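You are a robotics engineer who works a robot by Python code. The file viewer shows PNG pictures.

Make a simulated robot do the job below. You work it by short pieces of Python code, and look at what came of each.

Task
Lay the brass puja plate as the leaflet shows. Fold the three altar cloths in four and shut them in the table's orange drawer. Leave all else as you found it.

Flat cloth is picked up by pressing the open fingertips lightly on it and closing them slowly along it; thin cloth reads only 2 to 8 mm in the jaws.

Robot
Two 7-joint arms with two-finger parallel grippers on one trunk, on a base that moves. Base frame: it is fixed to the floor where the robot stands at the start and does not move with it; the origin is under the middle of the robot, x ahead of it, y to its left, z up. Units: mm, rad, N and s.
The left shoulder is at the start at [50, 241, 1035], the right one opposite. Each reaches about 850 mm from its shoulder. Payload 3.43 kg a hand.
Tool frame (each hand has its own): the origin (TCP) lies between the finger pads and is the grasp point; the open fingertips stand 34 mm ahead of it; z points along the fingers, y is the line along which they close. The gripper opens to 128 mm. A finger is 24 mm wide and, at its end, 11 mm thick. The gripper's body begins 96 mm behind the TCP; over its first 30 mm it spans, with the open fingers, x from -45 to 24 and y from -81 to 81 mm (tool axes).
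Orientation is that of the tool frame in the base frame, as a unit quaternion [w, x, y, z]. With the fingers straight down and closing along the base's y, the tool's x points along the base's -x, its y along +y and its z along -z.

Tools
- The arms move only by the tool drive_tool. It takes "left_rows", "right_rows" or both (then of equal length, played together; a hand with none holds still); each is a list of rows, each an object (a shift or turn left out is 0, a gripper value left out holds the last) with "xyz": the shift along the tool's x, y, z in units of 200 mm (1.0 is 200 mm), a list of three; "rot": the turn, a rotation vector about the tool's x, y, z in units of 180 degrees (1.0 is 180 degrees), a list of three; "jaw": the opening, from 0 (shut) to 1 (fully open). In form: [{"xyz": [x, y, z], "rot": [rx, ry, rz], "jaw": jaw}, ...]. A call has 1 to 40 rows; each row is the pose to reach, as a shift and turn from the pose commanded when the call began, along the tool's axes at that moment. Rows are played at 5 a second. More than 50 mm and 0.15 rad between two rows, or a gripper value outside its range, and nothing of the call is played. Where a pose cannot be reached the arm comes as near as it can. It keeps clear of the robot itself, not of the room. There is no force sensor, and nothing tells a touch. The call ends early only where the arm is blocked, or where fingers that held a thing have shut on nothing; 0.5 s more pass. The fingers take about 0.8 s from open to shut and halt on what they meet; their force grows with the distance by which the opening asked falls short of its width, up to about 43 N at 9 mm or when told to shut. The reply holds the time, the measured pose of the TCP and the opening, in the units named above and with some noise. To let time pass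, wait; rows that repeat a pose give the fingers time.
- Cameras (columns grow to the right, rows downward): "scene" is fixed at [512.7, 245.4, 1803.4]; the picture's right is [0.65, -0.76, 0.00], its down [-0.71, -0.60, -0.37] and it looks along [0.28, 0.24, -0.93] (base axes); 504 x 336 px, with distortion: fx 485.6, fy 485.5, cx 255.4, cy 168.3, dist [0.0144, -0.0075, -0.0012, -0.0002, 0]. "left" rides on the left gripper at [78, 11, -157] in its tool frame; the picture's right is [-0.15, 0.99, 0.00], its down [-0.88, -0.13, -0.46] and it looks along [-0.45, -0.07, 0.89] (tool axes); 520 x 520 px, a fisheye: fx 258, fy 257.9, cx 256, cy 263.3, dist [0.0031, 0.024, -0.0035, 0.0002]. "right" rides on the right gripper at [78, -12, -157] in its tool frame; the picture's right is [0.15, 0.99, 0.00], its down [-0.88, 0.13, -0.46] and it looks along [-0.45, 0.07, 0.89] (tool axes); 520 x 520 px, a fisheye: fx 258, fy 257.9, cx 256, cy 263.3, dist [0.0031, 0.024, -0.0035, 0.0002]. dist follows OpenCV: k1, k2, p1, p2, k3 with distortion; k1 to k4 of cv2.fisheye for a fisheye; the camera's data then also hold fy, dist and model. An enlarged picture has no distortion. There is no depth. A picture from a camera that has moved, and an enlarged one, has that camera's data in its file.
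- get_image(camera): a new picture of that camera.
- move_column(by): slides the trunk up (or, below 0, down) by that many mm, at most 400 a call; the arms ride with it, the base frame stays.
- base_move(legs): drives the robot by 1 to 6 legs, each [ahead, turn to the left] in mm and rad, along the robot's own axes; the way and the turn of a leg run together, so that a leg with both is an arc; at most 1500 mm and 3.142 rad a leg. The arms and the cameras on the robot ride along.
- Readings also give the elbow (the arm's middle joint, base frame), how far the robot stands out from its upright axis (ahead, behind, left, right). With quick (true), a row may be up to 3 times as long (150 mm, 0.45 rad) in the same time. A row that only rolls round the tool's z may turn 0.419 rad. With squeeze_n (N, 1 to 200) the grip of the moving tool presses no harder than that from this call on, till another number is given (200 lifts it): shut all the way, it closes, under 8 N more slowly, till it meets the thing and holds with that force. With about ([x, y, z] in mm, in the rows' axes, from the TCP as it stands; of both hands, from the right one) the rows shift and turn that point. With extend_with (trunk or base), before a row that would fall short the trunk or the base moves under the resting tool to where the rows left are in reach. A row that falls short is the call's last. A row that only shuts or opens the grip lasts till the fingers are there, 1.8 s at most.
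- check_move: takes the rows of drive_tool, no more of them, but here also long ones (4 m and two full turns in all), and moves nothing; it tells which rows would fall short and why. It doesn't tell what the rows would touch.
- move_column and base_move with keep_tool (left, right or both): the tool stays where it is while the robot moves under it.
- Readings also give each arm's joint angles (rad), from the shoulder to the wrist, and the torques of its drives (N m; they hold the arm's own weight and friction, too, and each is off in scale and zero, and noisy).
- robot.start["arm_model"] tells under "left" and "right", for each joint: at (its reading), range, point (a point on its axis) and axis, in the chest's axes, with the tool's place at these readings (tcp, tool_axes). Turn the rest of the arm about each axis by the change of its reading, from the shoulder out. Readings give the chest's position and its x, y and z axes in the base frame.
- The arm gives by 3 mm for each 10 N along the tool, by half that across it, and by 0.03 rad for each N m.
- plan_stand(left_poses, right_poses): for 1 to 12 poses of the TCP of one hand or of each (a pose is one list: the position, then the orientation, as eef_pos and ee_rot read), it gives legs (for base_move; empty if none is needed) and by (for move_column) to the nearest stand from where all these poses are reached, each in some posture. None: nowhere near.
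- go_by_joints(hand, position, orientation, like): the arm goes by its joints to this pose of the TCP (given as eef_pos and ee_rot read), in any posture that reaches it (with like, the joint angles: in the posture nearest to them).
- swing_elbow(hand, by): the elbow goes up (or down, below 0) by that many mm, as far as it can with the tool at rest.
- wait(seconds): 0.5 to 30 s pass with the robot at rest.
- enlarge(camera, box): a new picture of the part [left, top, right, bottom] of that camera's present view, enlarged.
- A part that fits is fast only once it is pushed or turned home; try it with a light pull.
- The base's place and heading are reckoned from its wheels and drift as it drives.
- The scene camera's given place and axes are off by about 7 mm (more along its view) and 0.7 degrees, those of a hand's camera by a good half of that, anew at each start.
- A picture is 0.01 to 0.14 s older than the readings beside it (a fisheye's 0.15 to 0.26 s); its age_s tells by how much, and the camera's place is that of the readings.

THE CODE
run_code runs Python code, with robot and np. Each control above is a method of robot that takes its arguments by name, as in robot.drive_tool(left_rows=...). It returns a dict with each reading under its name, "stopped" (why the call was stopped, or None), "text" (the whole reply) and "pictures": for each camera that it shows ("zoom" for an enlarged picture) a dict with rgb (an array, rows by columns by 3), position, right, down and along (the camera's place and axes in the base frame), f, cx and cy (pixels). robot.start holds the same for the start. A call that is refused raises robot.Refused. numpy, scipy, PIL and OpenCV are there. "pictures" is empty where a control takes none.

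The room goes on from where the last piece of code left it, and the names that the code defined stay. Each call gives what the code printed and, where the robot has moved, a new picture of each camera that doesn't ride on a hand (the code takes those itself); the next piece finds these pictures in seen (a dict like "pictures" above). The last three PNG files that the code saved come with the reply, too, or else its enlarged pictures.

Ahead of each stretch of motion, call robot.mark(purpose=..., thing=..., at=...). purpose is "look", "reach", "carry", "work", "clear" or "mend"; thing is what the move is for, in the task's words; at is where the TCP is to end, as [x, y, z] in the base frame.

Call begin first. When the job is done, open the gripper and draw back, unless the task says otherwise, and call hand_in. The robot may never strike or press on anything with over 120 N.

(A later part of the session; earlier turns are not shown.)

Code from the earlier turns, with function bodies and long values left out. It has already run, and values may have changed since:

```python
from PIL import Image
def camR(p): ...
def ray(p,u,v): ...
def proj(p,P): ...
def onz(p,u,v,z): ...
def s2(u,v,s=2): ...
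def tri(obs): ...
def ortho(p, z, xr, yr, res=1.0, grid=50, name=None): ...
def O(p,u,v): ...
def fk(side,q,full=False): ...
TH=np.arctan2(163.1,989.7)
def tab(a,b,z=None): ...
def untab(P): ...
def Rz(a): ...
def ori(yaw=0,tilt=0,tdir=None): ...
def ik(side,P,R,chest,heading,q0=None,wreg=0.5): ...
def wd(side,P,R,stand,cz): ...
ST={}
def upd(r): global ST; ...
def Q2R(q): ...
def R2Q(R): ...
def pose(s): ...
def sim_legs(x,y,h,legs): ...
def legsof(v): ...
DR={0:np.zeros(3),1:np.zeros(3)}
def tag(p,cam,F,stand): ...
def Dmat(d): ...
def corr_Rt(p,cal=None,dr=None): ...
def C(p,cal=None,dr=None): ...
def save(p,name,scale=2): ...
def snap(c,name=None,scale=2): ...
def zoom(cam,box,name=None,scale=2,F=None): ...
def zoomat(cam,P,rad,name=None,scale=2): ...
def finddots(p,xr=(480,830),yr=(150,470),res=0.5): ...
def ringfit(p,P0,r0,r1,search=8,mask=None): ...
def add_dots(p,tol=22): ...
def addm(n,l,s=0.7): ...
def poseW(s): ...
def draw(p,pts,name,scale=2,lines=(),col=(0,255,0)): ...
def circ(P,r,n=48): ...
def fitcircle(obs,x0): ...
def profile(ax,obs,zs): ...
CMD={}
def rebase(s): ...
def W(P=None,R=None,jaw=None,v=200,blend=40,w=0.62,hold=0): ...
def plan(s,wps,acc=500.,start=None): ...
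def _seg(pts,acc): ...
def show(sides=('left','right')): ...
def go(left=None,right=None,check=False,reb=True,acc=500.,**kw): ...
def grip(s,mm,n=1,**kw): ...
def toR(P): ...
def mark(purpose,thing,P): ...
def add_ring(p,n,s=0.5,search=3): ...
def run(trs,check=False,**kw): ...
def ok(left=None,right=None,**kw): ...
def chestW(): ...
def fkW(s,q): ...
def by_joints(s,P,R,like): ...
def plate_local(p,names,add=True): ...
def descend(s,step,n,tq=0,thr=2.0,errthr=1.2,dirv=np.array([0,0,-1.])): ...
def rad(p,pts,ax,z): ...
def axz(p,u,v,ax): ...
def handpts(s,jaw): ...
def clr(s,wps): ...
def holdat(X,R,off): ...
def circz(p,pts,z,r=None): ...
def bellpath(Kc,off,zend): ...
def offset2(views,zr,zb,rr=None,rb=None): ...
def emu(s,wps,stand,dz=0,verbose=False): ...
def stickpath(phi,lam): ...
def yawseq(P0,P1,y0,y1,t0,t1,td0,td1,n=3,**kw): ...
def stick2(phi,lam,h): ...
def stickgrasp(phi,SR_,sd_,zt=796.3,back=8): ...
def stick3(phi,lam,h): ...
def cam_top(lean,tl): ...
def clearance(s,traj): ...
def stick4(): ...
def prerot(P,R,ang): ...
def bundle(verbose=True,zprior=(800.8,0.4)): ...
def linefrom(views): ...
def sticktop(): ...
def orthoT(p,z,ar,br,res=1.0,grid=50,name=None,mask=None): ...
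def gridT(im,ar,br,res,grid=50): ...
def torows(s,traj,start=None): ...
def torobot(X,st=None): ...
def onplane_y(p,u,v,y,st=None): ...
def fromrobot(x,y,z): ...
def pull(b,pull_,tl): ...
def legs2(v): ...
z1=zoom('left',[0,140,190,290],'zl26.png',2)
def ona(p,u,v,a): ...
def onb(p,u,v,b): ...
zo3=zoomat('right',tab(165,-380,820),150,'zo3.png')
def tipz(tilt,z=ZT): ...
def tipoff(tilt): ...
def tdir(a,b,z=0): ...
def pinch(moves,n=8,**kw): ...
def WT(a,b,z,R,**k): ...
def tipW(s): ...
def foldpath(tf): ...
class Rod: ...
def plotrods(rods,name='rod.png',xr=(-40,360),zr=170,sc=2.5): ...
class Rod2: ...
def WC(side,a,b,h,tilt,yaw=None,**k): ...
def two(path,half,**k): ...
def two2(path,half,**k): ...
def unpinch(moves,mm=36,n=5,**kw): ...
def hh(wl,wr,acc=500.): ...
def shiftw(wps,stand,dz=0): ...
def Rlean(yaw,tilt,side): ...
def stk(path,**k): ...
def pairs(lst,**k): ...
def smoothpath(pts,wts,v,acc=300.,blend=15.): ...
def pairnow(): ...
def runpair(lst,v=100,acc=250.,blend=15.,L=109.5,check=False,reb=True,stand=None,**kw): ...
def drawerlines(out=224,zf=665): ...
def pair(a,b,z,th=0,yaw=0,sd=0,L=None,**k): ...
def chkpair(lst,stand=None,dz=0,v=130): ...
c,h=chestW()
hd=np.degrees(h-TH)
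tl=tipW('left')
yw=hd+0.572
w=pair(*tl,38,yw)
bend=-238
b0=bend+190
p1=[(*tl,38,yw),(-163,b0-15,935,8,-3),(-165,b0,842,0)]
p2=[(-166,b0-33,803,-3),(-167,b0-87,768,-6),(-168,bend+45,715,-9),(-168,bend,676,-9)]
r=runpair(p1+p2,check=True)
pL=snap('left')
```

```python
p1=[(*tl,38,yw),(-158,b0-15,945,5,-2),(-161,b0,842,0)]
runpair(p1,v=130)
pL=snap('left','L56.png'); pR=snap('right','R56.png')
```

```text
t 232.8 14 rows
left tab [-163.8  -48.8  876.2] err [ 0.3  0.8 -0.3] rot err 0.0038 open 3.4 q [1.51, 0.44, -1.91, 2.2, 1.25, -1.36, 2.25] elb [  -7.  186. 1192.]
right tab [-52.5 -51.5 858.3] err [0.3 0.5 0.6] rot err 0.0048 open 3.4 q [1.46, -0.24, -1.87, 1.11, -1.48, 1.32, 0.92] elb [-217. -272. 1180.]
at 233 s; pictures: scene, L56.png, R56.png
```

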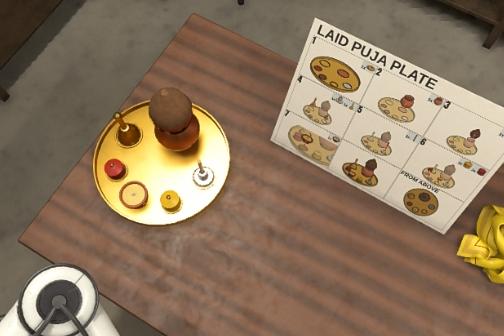

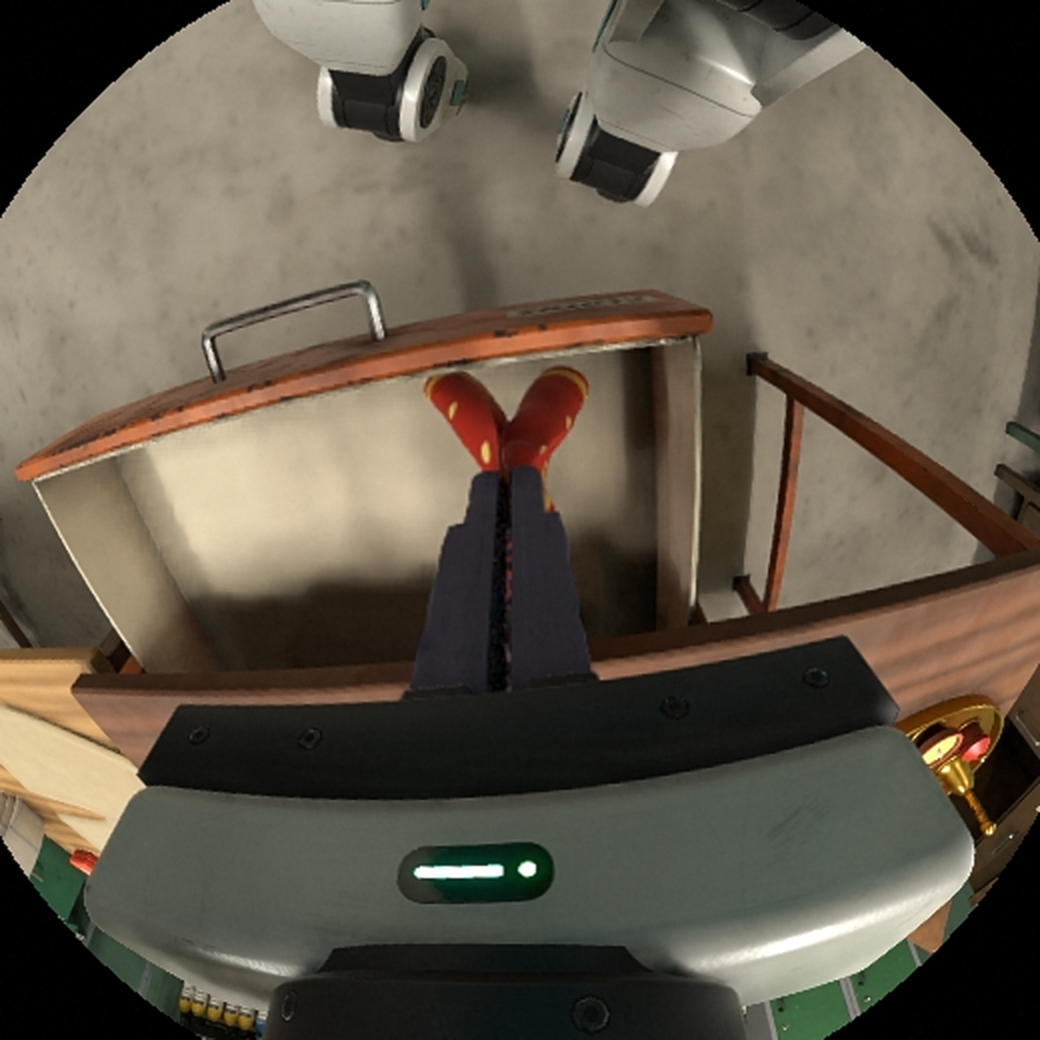

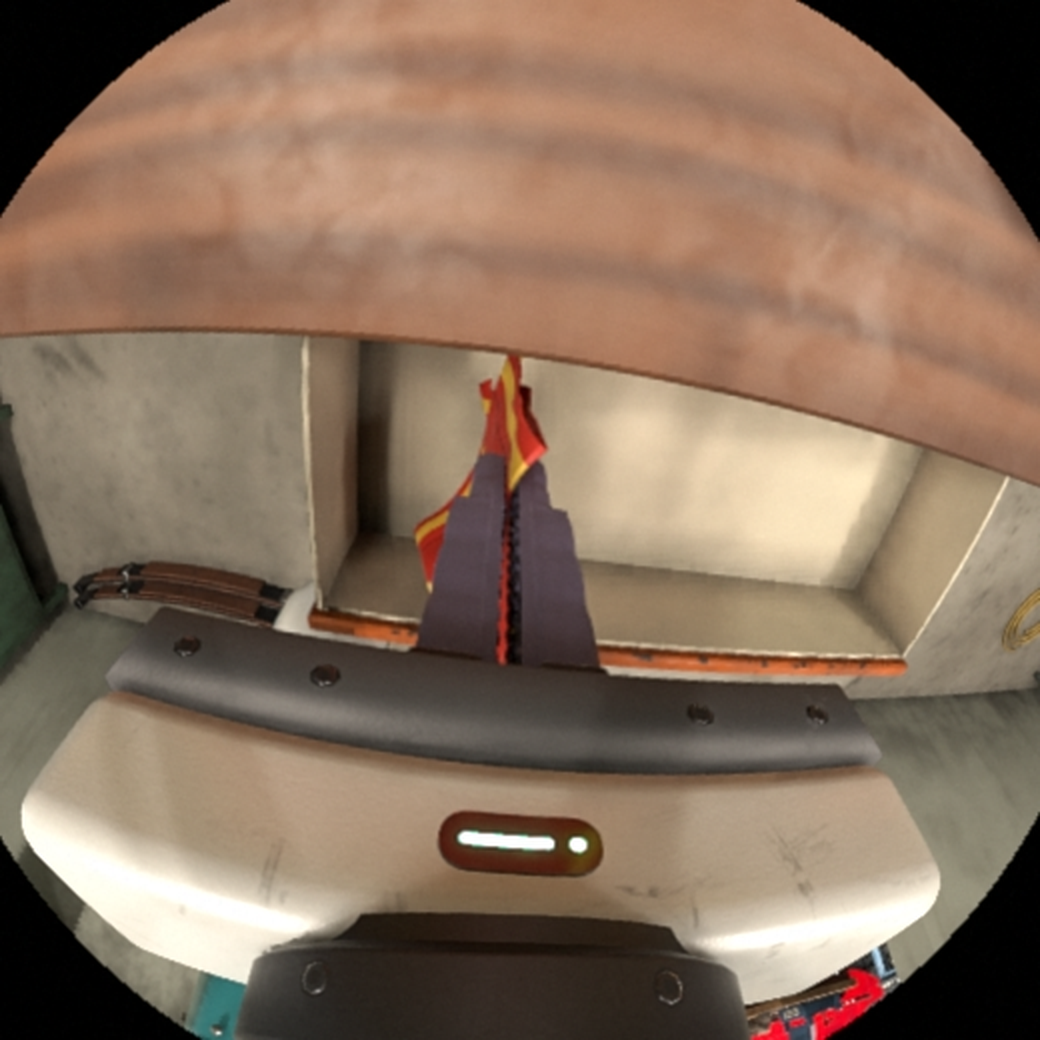

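```python
p2=[(-161,b0,842,0),(-163,-62,818,0,0,-21),(-165,-100,786,-3,0,-23),(-166,-145,750,-6,0,-17),(-167,-195,708,-9,0,-8),(-167,-232,682,-9,0,-1)]
r=runpair(p2,check=True)
if 'short' not in r['text']:
    mark('carry','red altar cloth',pair(*p2[-1])[0]['P'])
    runpair(p2,v=90,blend=20)
    pL=snap('left','L57.png'); pR=snap('right','R57.png')
```

```text
18 rows; every row is in reach
t 237.6 20 rows
left tab [-172.5 -232.3  715.7] err [-2.1 -0.6 -0.6] rot err 0.0054 open 3.4 q [1.13, -0.25, -2.04, 1.18, 1.07, -1.23, 2.12] elb [-118.    8. 1085.]
right tab [ -61.  -234.9  716.8] err [-1.  -0.6 -1.1] rot err 0.009 open 3.4 q [1.25, 0.2, -2.0, 1.24, -1.8, 0.93, 0.74] elb [-281. -394. 1113.]
at 238 s; pictures: scene, L57.png, R57.png
```

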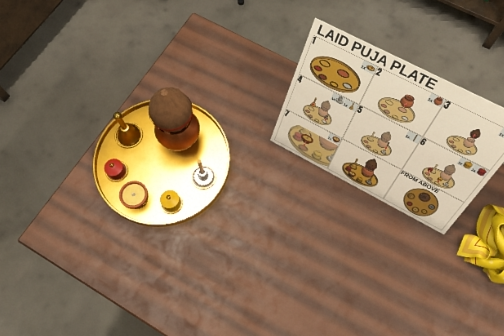

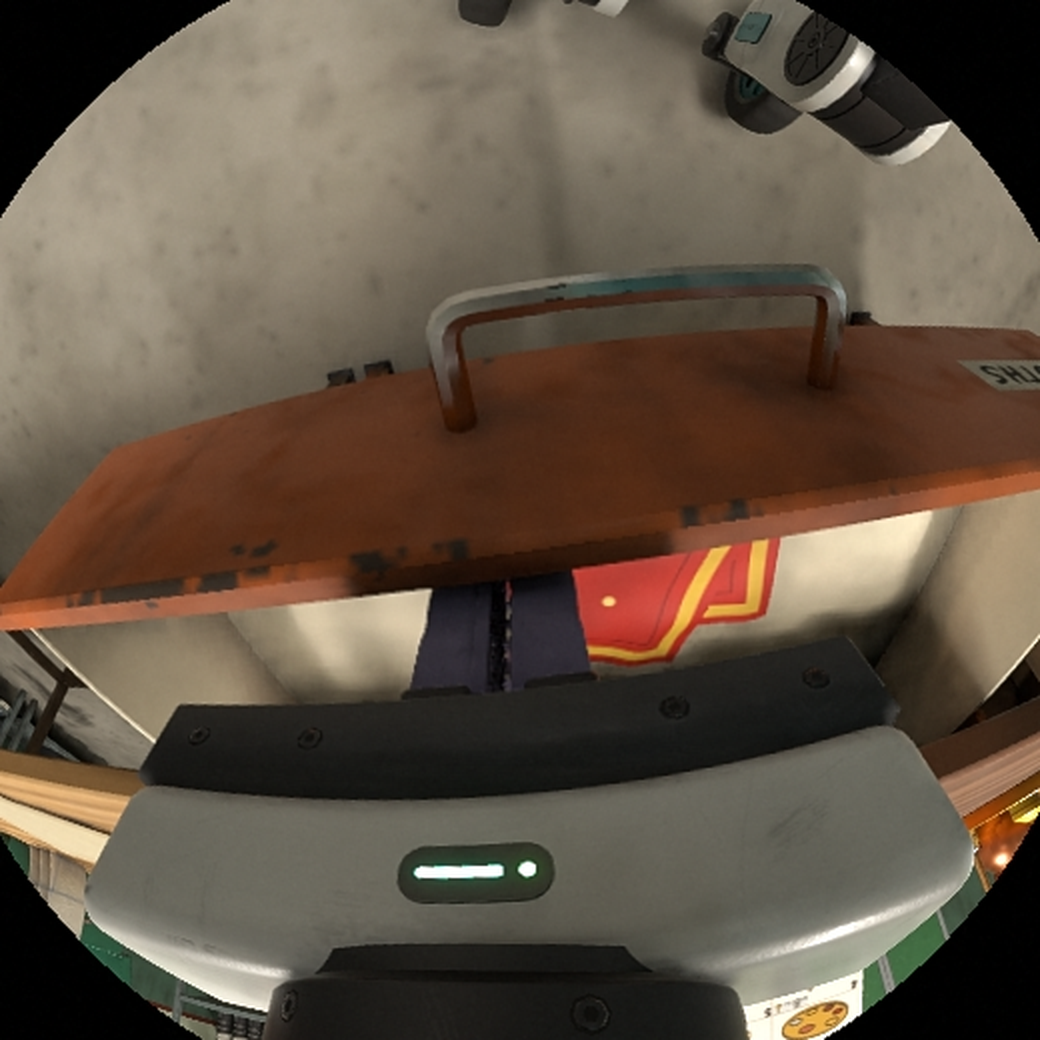

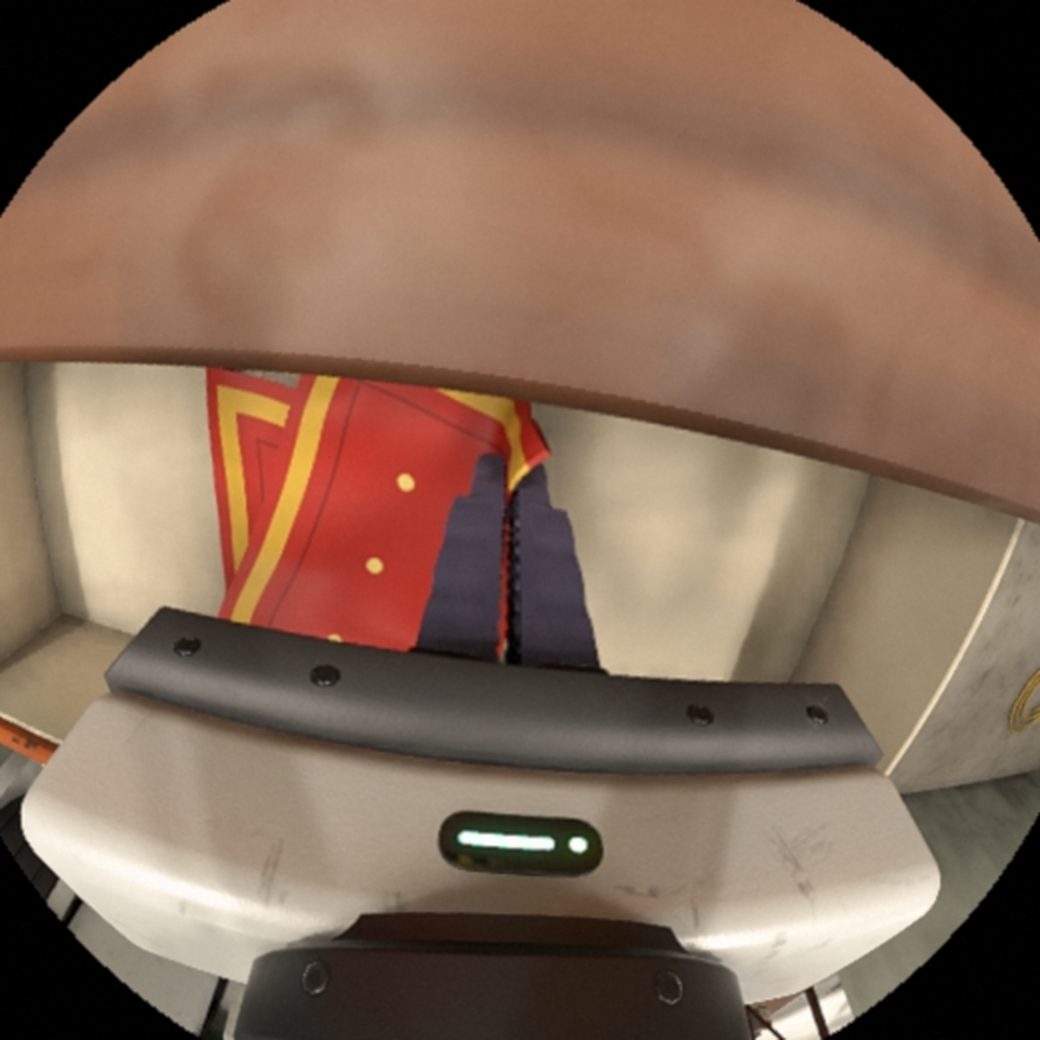

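```python
p3=[(-167,-232,682,-9,0,-1),(-167,-238,672,-9,0,0)]
runpair(p3,v=40)
print(tipW('left'),tipW('right'))
mark('clear','red altar cloth',CMD['right'][0]+[0,0,110])
trs={s:[(CMD[s][0]+tdir(0,-2,1),CMD[s][1],24/128.),(CMD[s][0]+tdir(0,-3,4),CMD[s][1],44/128.)] for s in ('left','right')}
run(trs)
zr=zoomat('right',tab(-70,-220,680),90,'zr58.png')
```

```text
t 238.6 3 rows
left tab [-174.7 -237.4  710.8] err [ 0.1 -0.6 -5.7] rot err 0.0037 open 3.4 q [1.1, -0.26, -2.02, 1.15, 1.04, -1.23, 2.1] elb [-123.    8. 1077.]
right tab [ -62.2 -241.5  705.7] err [0.  0.5 0. ] rot err 0.0072 open 3.4 q [1.23, 0.19, -2.0, 1.19, -1.8, 0.93, 0.73] elb [-280. -389. 1106.]
[-166.95429966 -237.33575949  677.69102965] [ -59.50507341 -241.44590031  671.80991922]
t 239.7 2 rows
left tab [-175.3 -241.4  707.7] err [0.6 0.5 1.4] rot err 0.0066 open 43.4 q [1.1, -0.26, -2.02, 1.13, 1.04, -1.22, 2.09] elb [-125.    6. 1076.]
right tab [ -62.  -244.3  709. ] err [-0.2  0.3  0.7] rot err 0.0072 open 43.4 q [1.25, 0.19, -2.03, 1.21, -1.78, 0.92, 0.74] elb [-279. -391. 1113.]
at 240 s; pictures: scene, zr58.png
```

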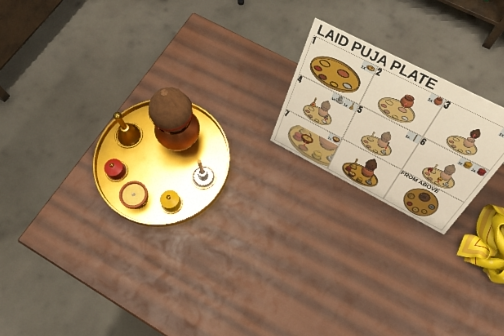

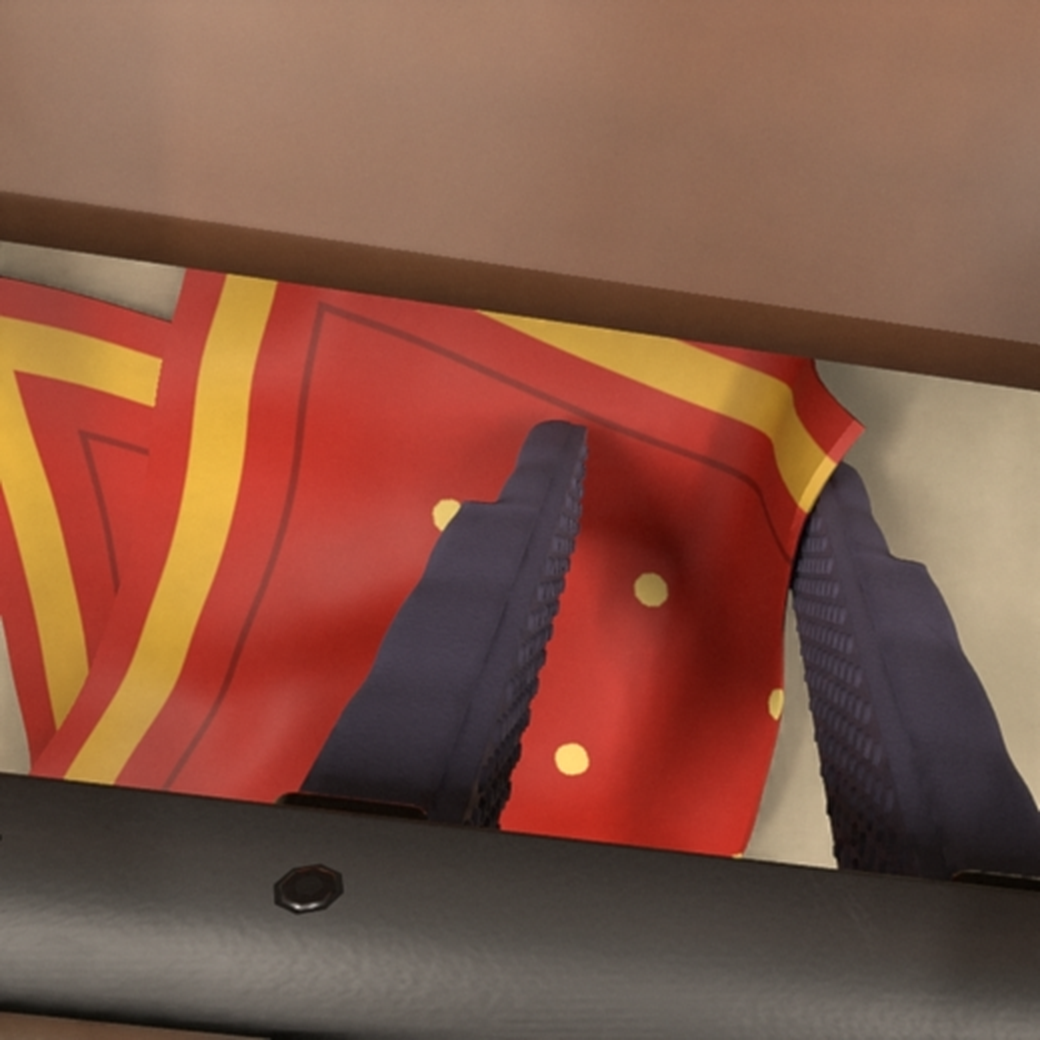

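```python
wl=[WT(-165,-238,720,ori(0,13,0),jaw=56,v=100,blend=20),WT(-140,-120,800,ori(0,0,0),jaw=30,v=130),WT(-120,-40,820,ori(0,-5,0),jaw=0,v=130)]
wr=[WT(-60,-250,720,ori(180,5,0),jaw=70,v=100,blend=20),WT(-62,-255,790,ori(180,5,0),v=60,blend=20),WT(-100,-255,810,ori(180,12,0),v=40)]
print(hh(wl,wr))
if ok(left=wl,right=wr):
    go(left=wl,right=wr)
    pL=snap('left','L59.png'); pR=snap('right','R59.png')
    im=orthoT(pL,668,(-220,40),(-330,20),res=0.5,grid=50); im2=orthoT(pR,668,(-220,40),(-330,20),res=0.5,grid=50)
    Image.fromarray(np.vstack([im,im2])).save('o59.png')
```

```text
[36, 34, 26, 15, 7, 8, 6, 8, 9, 16, 40, 53, 53, 53]
14 rows; every row is in reach
t 242.9 14 rows
left tab [-119.   -39.1  855.1] err [ 2.1 -0.6 -1.2] rot err 0.0017 open 0.0 q [1.41, 0.6, -1.83, 2.02, 1.37, -1.29, 1.9] elb [ -11.  236. 1170.]
right tab [-107.9 -254.4  843.1] err [ 0.9 -0.5  0.2] rot err 0.0018 open 68.4 q [1.53, 0.49, -2.0, 1.85, -1.94, 1.04, 1.05] elb [-325. -469. 1198.]
at 243 s; pictures: scene, L59.png, R59.png, o59.png
```

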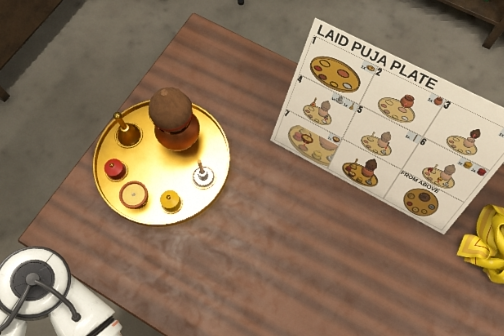

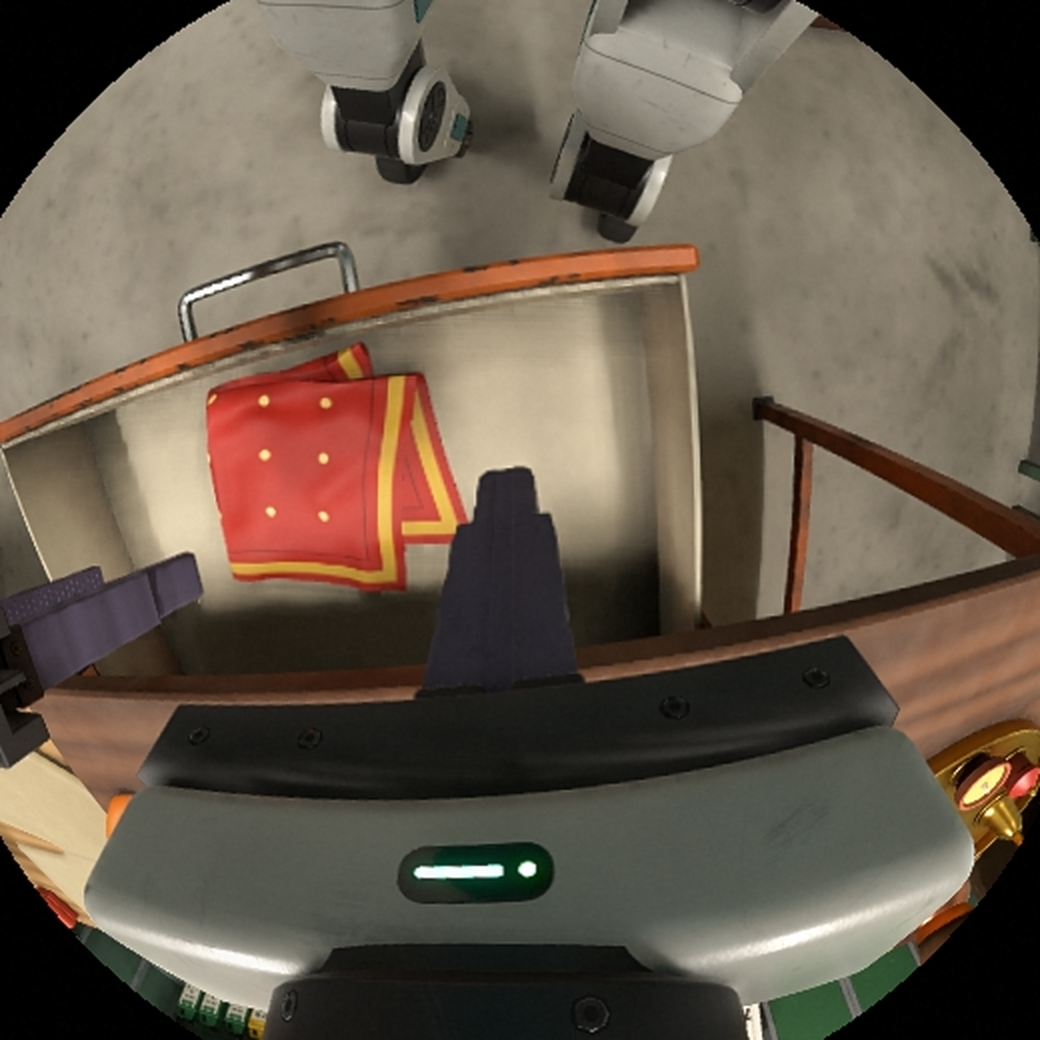

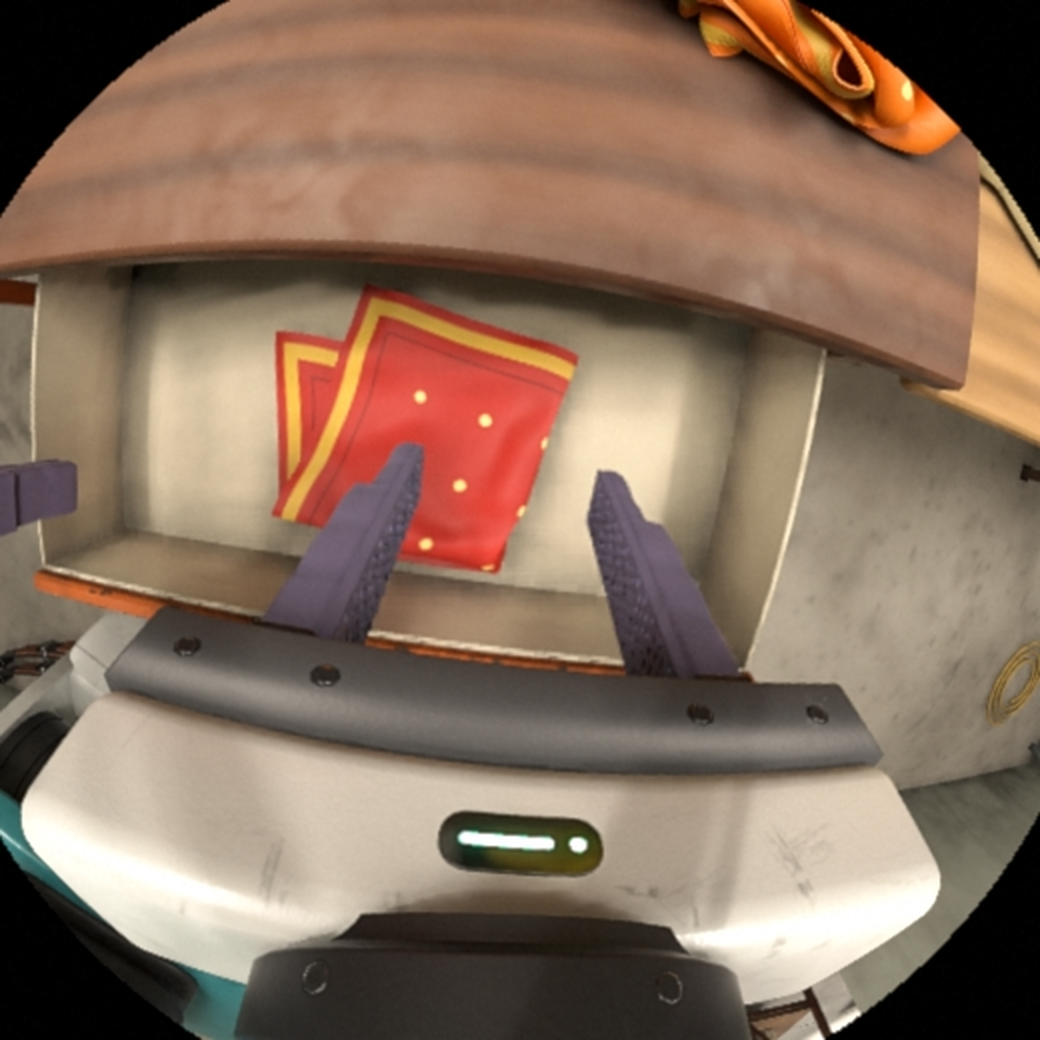

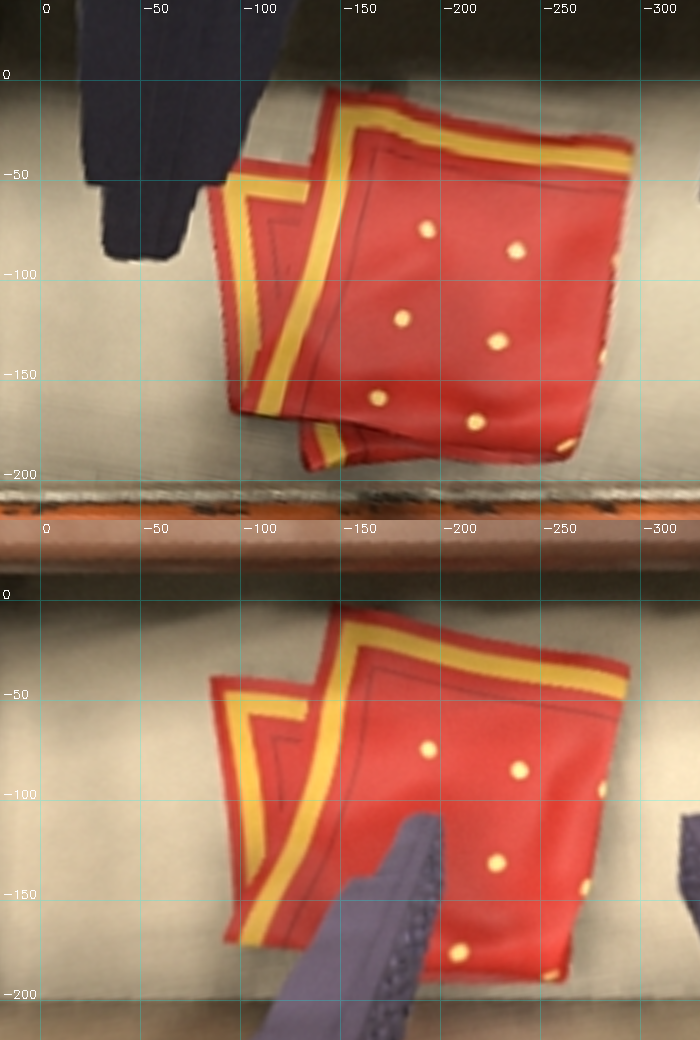

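```python
zl=zoomat('left',tab(-110,-185,675),135,'zl60.png'); zr=zoomat('right',tab(-100,-185,675),135,'zr60.png')
```

```text
at 243 s; pictures: zl60.png, zr60.png
```

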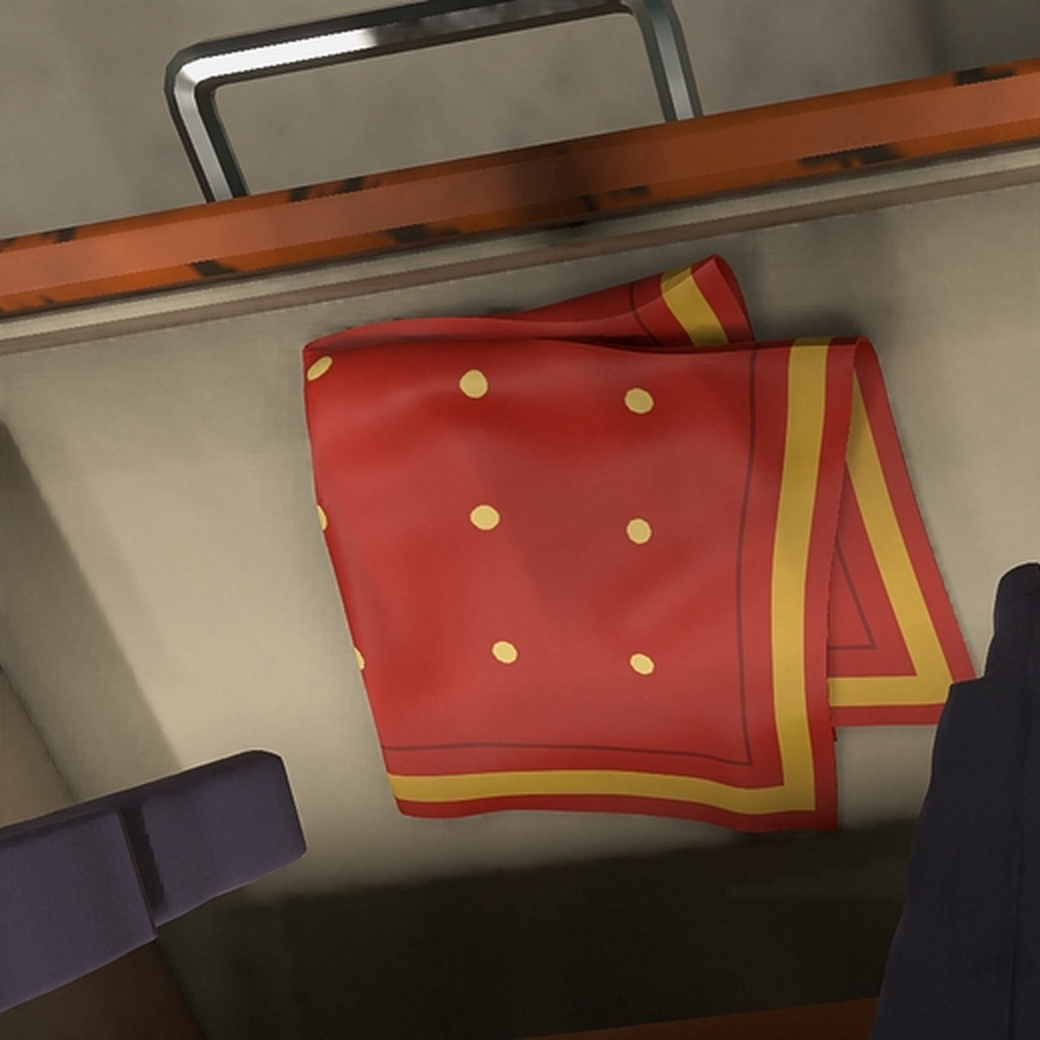

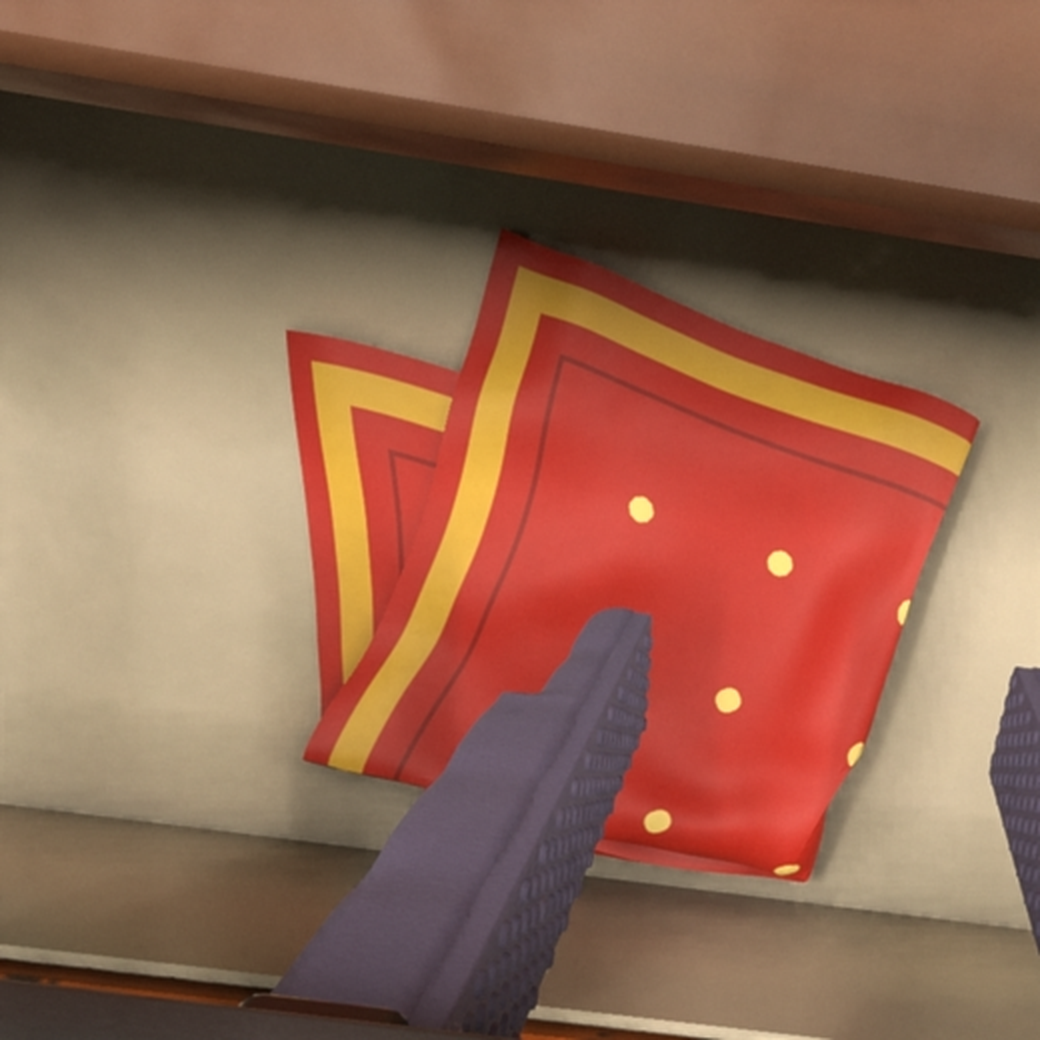

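```python
cl=C(zl); cr=C(zr)
for nm,a,b in (('OL',(837,829),(502,229)),('IL band',(913,676),(350,405)),('IL line',(875,645),(391,452)),('dot1',(641,663),(641,509)),('dot2',(504,652),(780,563)),('dot3',(484,517),(728,700)),('dot4',(473,384),(657,821)),('cdot',(319,367),(787,870)),('spine far',(402,812),(979,421)),('tube end',(868,338),(304,758))):
    X,e=tri([O(cl,*a),O(cr,*b)]); print(nm,untab(X).round(1),e)
print('bump',untab(onz(cl,*s2(836,740),664)).round(1),'low tube',untab(onz(cl,*s2(722,256),670)).round(1),'IL',untab(onz(cr,*s2(287,330),664)).round(1))
z3=zoom('left',[185,255,225,295],'zl61.png')
```

```text
OL [ 5.000e-01 -1.446e+02  6.613e+02] [0.8, 0.8]
IL band [ -56.6 -103.7  667. ] [0.6, 0.6]
IL line [ -68.4 -115.   663.6] [0.9, 0.9]
dot1 [ -74.3 -194.3  666.5] [0.9, 0.9]
dot2 [ -84.6 -239.9  665.5] [1.0, 1.0]
dot3 [-130.9 -228.7  668.7] [1.1, 1.1]
dot4 [-171.7 -211.   680.8] [1.0, 1.0]
cdot [-183.1 -255.4  679.6] [1.2, 1.2]
spine far [ -32.5 -295.2  668.7] [1.4, 1.4]
tube end [-167.4  -94.2  674.1] [1.7, 1.7]
bump [ -35.  -135.6  664. ] low tube [-194.4 -131.4  670. ] IL [-38.1 -83.5 664. ]
at 243 s; pictures: zl61.png
```

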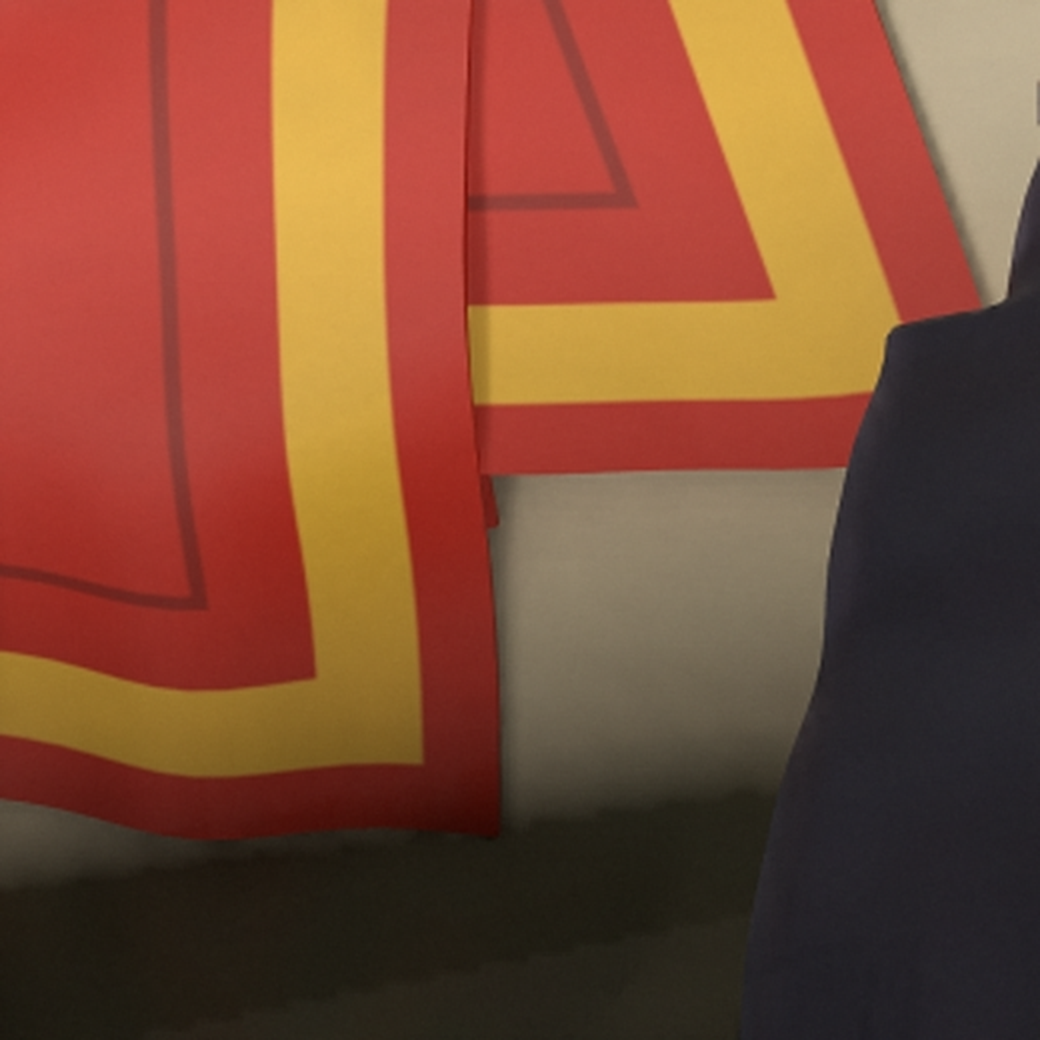

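```python
def WP(a,b,zlow,tilt,yaw=180,tdr=0,**k):
    """lowest edge of the finger tips at (a,b,zlow); fingers lean toward tdr"""
    t=np.radians(tilt); R=ori(yaw,tilt,tdr); d=np.radians(tdr)
    return WT(a+11*np.cos(t)*np.cos(d)*np.sign(tilt),b+11*np.cos(t)*np.sin(d)*np.sign(tilt),zlow+11*abs(np.sin(t)),R,**k)
def safego(left=None,right=None,minhh=22,**kw):
    wl=left or [W()]; wr=right or [W()]
    d=hh(wl,wr,kw.get('acc',500.))
    if min(d)<minhh: print('hands too near',d); return None
    if not ok(left=left,right=right): return None
    return go(left=left,right=right,**kw)
wl=[WT(-110,110,850,Rlean(0,-3,12),v=170)]
wr=[WT(-90,-200,780,ori(180,10,0),jaw=0,v=110,blend=30),WP(-66,-100,690,8,v=140,blend=15),WP(-66,-100,661,8,v=40)]
mark('mend','red altar cloth',wr[-1]['P'])
safego(left=wl,right=wr)
print(tipW('right'))
zl=zoomat('left',tab(-110,-170,675),135,'zl62.png')
```

```text
12 rows; every row is in reach
t 245.6 12 rows
left tab [-108.9  116.4  883.1] err [0.5 0.7 0.1] rot err 0.0053 open 0.0 q [1.4, 1.39, -1.86, 2.41, 1.28, -1.1, 1.48] elb [-121.  447. 1202.]
right tab [-59.1 -99.6 697.9] err [-0.6 -0.5 -1.7] rot err 0.0017 open 0.0 q [1.14, -0.11, -2.02, 1.11, -1.96, 0.97, 1.03] elb [-251. -300. 1085.]
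[-54.37938741 -99.66784887 664.23522014]
at 246 s; pictures: scene, zl62.png
```

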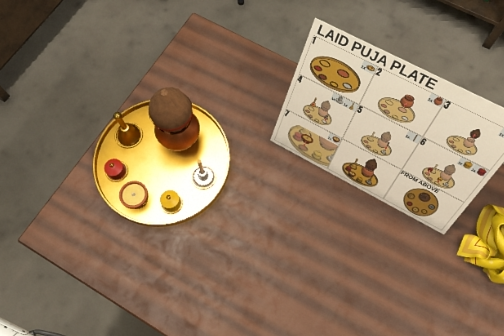

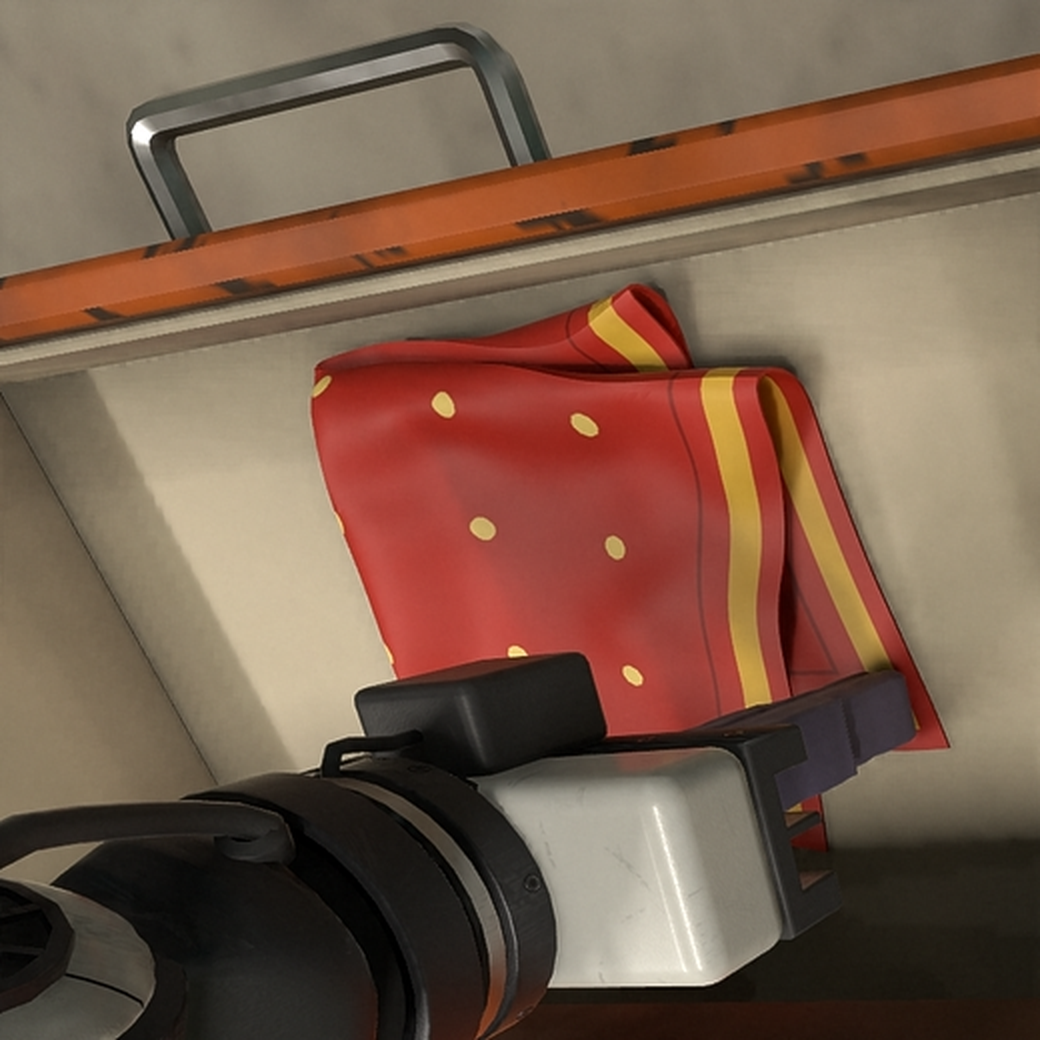

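```python
wr=[WP(-52,-119,661.3,8,v=25)]
go(right=wr,reb=False)
zl=zoomat('left',tab(-110,-170,675),135,'zl63.png')
```

```text
t 247.2 5 rows
right tab [ -45.5 -117.7  697.9] err [-0.1 -1.3 -1.4] rot err 0.0032 open 0.0 q [1.15, -0.1, -2.0, 1.06, -1.92, 0.96, 0.95] elb [-253. -305. 1086.]
at 247 s; pictures: scene, zl63.png
```

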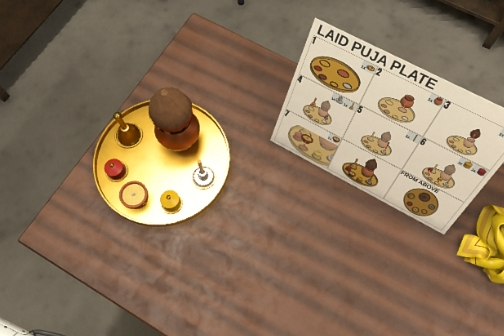

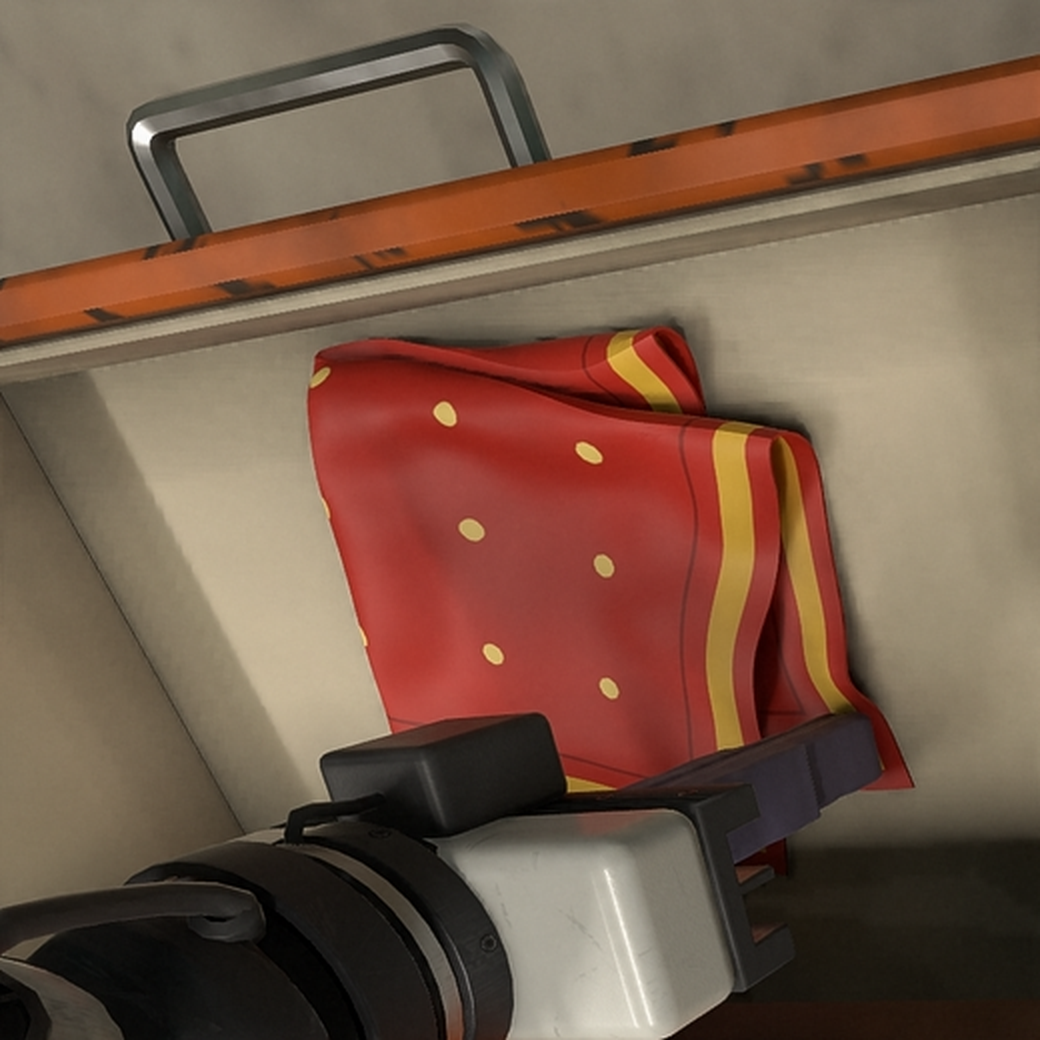

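```python
X,e=tri([O(C(zo3),101,495),O(C(z1),538,1028)]); print('tip',untab(X).round(1),e)
X,e=tri([O(C(zo3),122,556),O(C(z1),478,1028)]); print('line corner',untab(X).round(1),e)
```

```text
tip [ 200.3 -275.1  799.1] [0.8, 0.8]
line corner [ 169.6 -278.2  826.8] [1.2, 1.2]
at 247 s; pictures: none, as the robot has not moved
```

```python
c,h=chestW(); ct=untab(c); hd=h-TH
end=sim_legs(ct[0],ct[1],hd,[[0,-hd],[112,0]]); print(end)
newst=(end[0],end[1],0.)
wl=shiftw([WT(70,110,1000,ori(-90,70,-90),jaw=70,v=200)],newst)
wr=[WP(-54,-119,700,8,v=120,blend=20),WT(-75,-200,830,ori(180,10,0),v=220)]+shiftw([WT(135,-255,905,ori(180,12,0),jaw=50,v=220)],newst)
wl=[WT(-80,120,960,Rlean(0,0,20),v=120)]+wl
print(untab(wl[-1]['P']).round(),untab(wr[-1]['P']).round()); clr('left',wl); clr('right',wr)
mark('reach','orange altar cloth',tab(135,-255,938))
safego(left=wl,right=wr)
pL=snap('left','L64.png'); pR=snap('right','R64.png')
```

```text
[-360.35190309   10.05027359    0.        ]
[ -27.  -53. 1012.] [-142. -437.  938.]
left {'pot': (277, 21), 'bell': (345, 20), 'stick': (248, 21), 'red': (314, 18), 'yellow': (223, 21), 'lamp': (245, 19), 'leaflet': (408, 21), 'table': (161.1, 21)}
right {'pot': (483, 0), 'bell': (557, 0), 'stick': (399, 0), 'red': (494, 0), 'yellow': (374, 0), 'lamp': (408, 0), 'leaflet': (428, 0), 'table': (65.0, 0)}
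22 rows; every row is in reach
t 252.1 22 rows
left tab [ -26.7  -51.8 1013.1] err [ 0.2 -1.  -1.5] rot err 0.0067 open 68.4 q [1.22, 1.15, -1.52, 1.78, 2.68, -0.88, -1.6] elb [ -75.  395. 1168.]
right tab [-141.5 -439.   937.6] err [-1.2  1.9  0.7] rot err 0.0044 open 50.6 q [1.74, 0.95, -1.95, 1.87, -1.72, 1.19, 0.96] elb [-451. -531. 1244.]
at 252 s; pictures: scene, L64.png, R64.png
```

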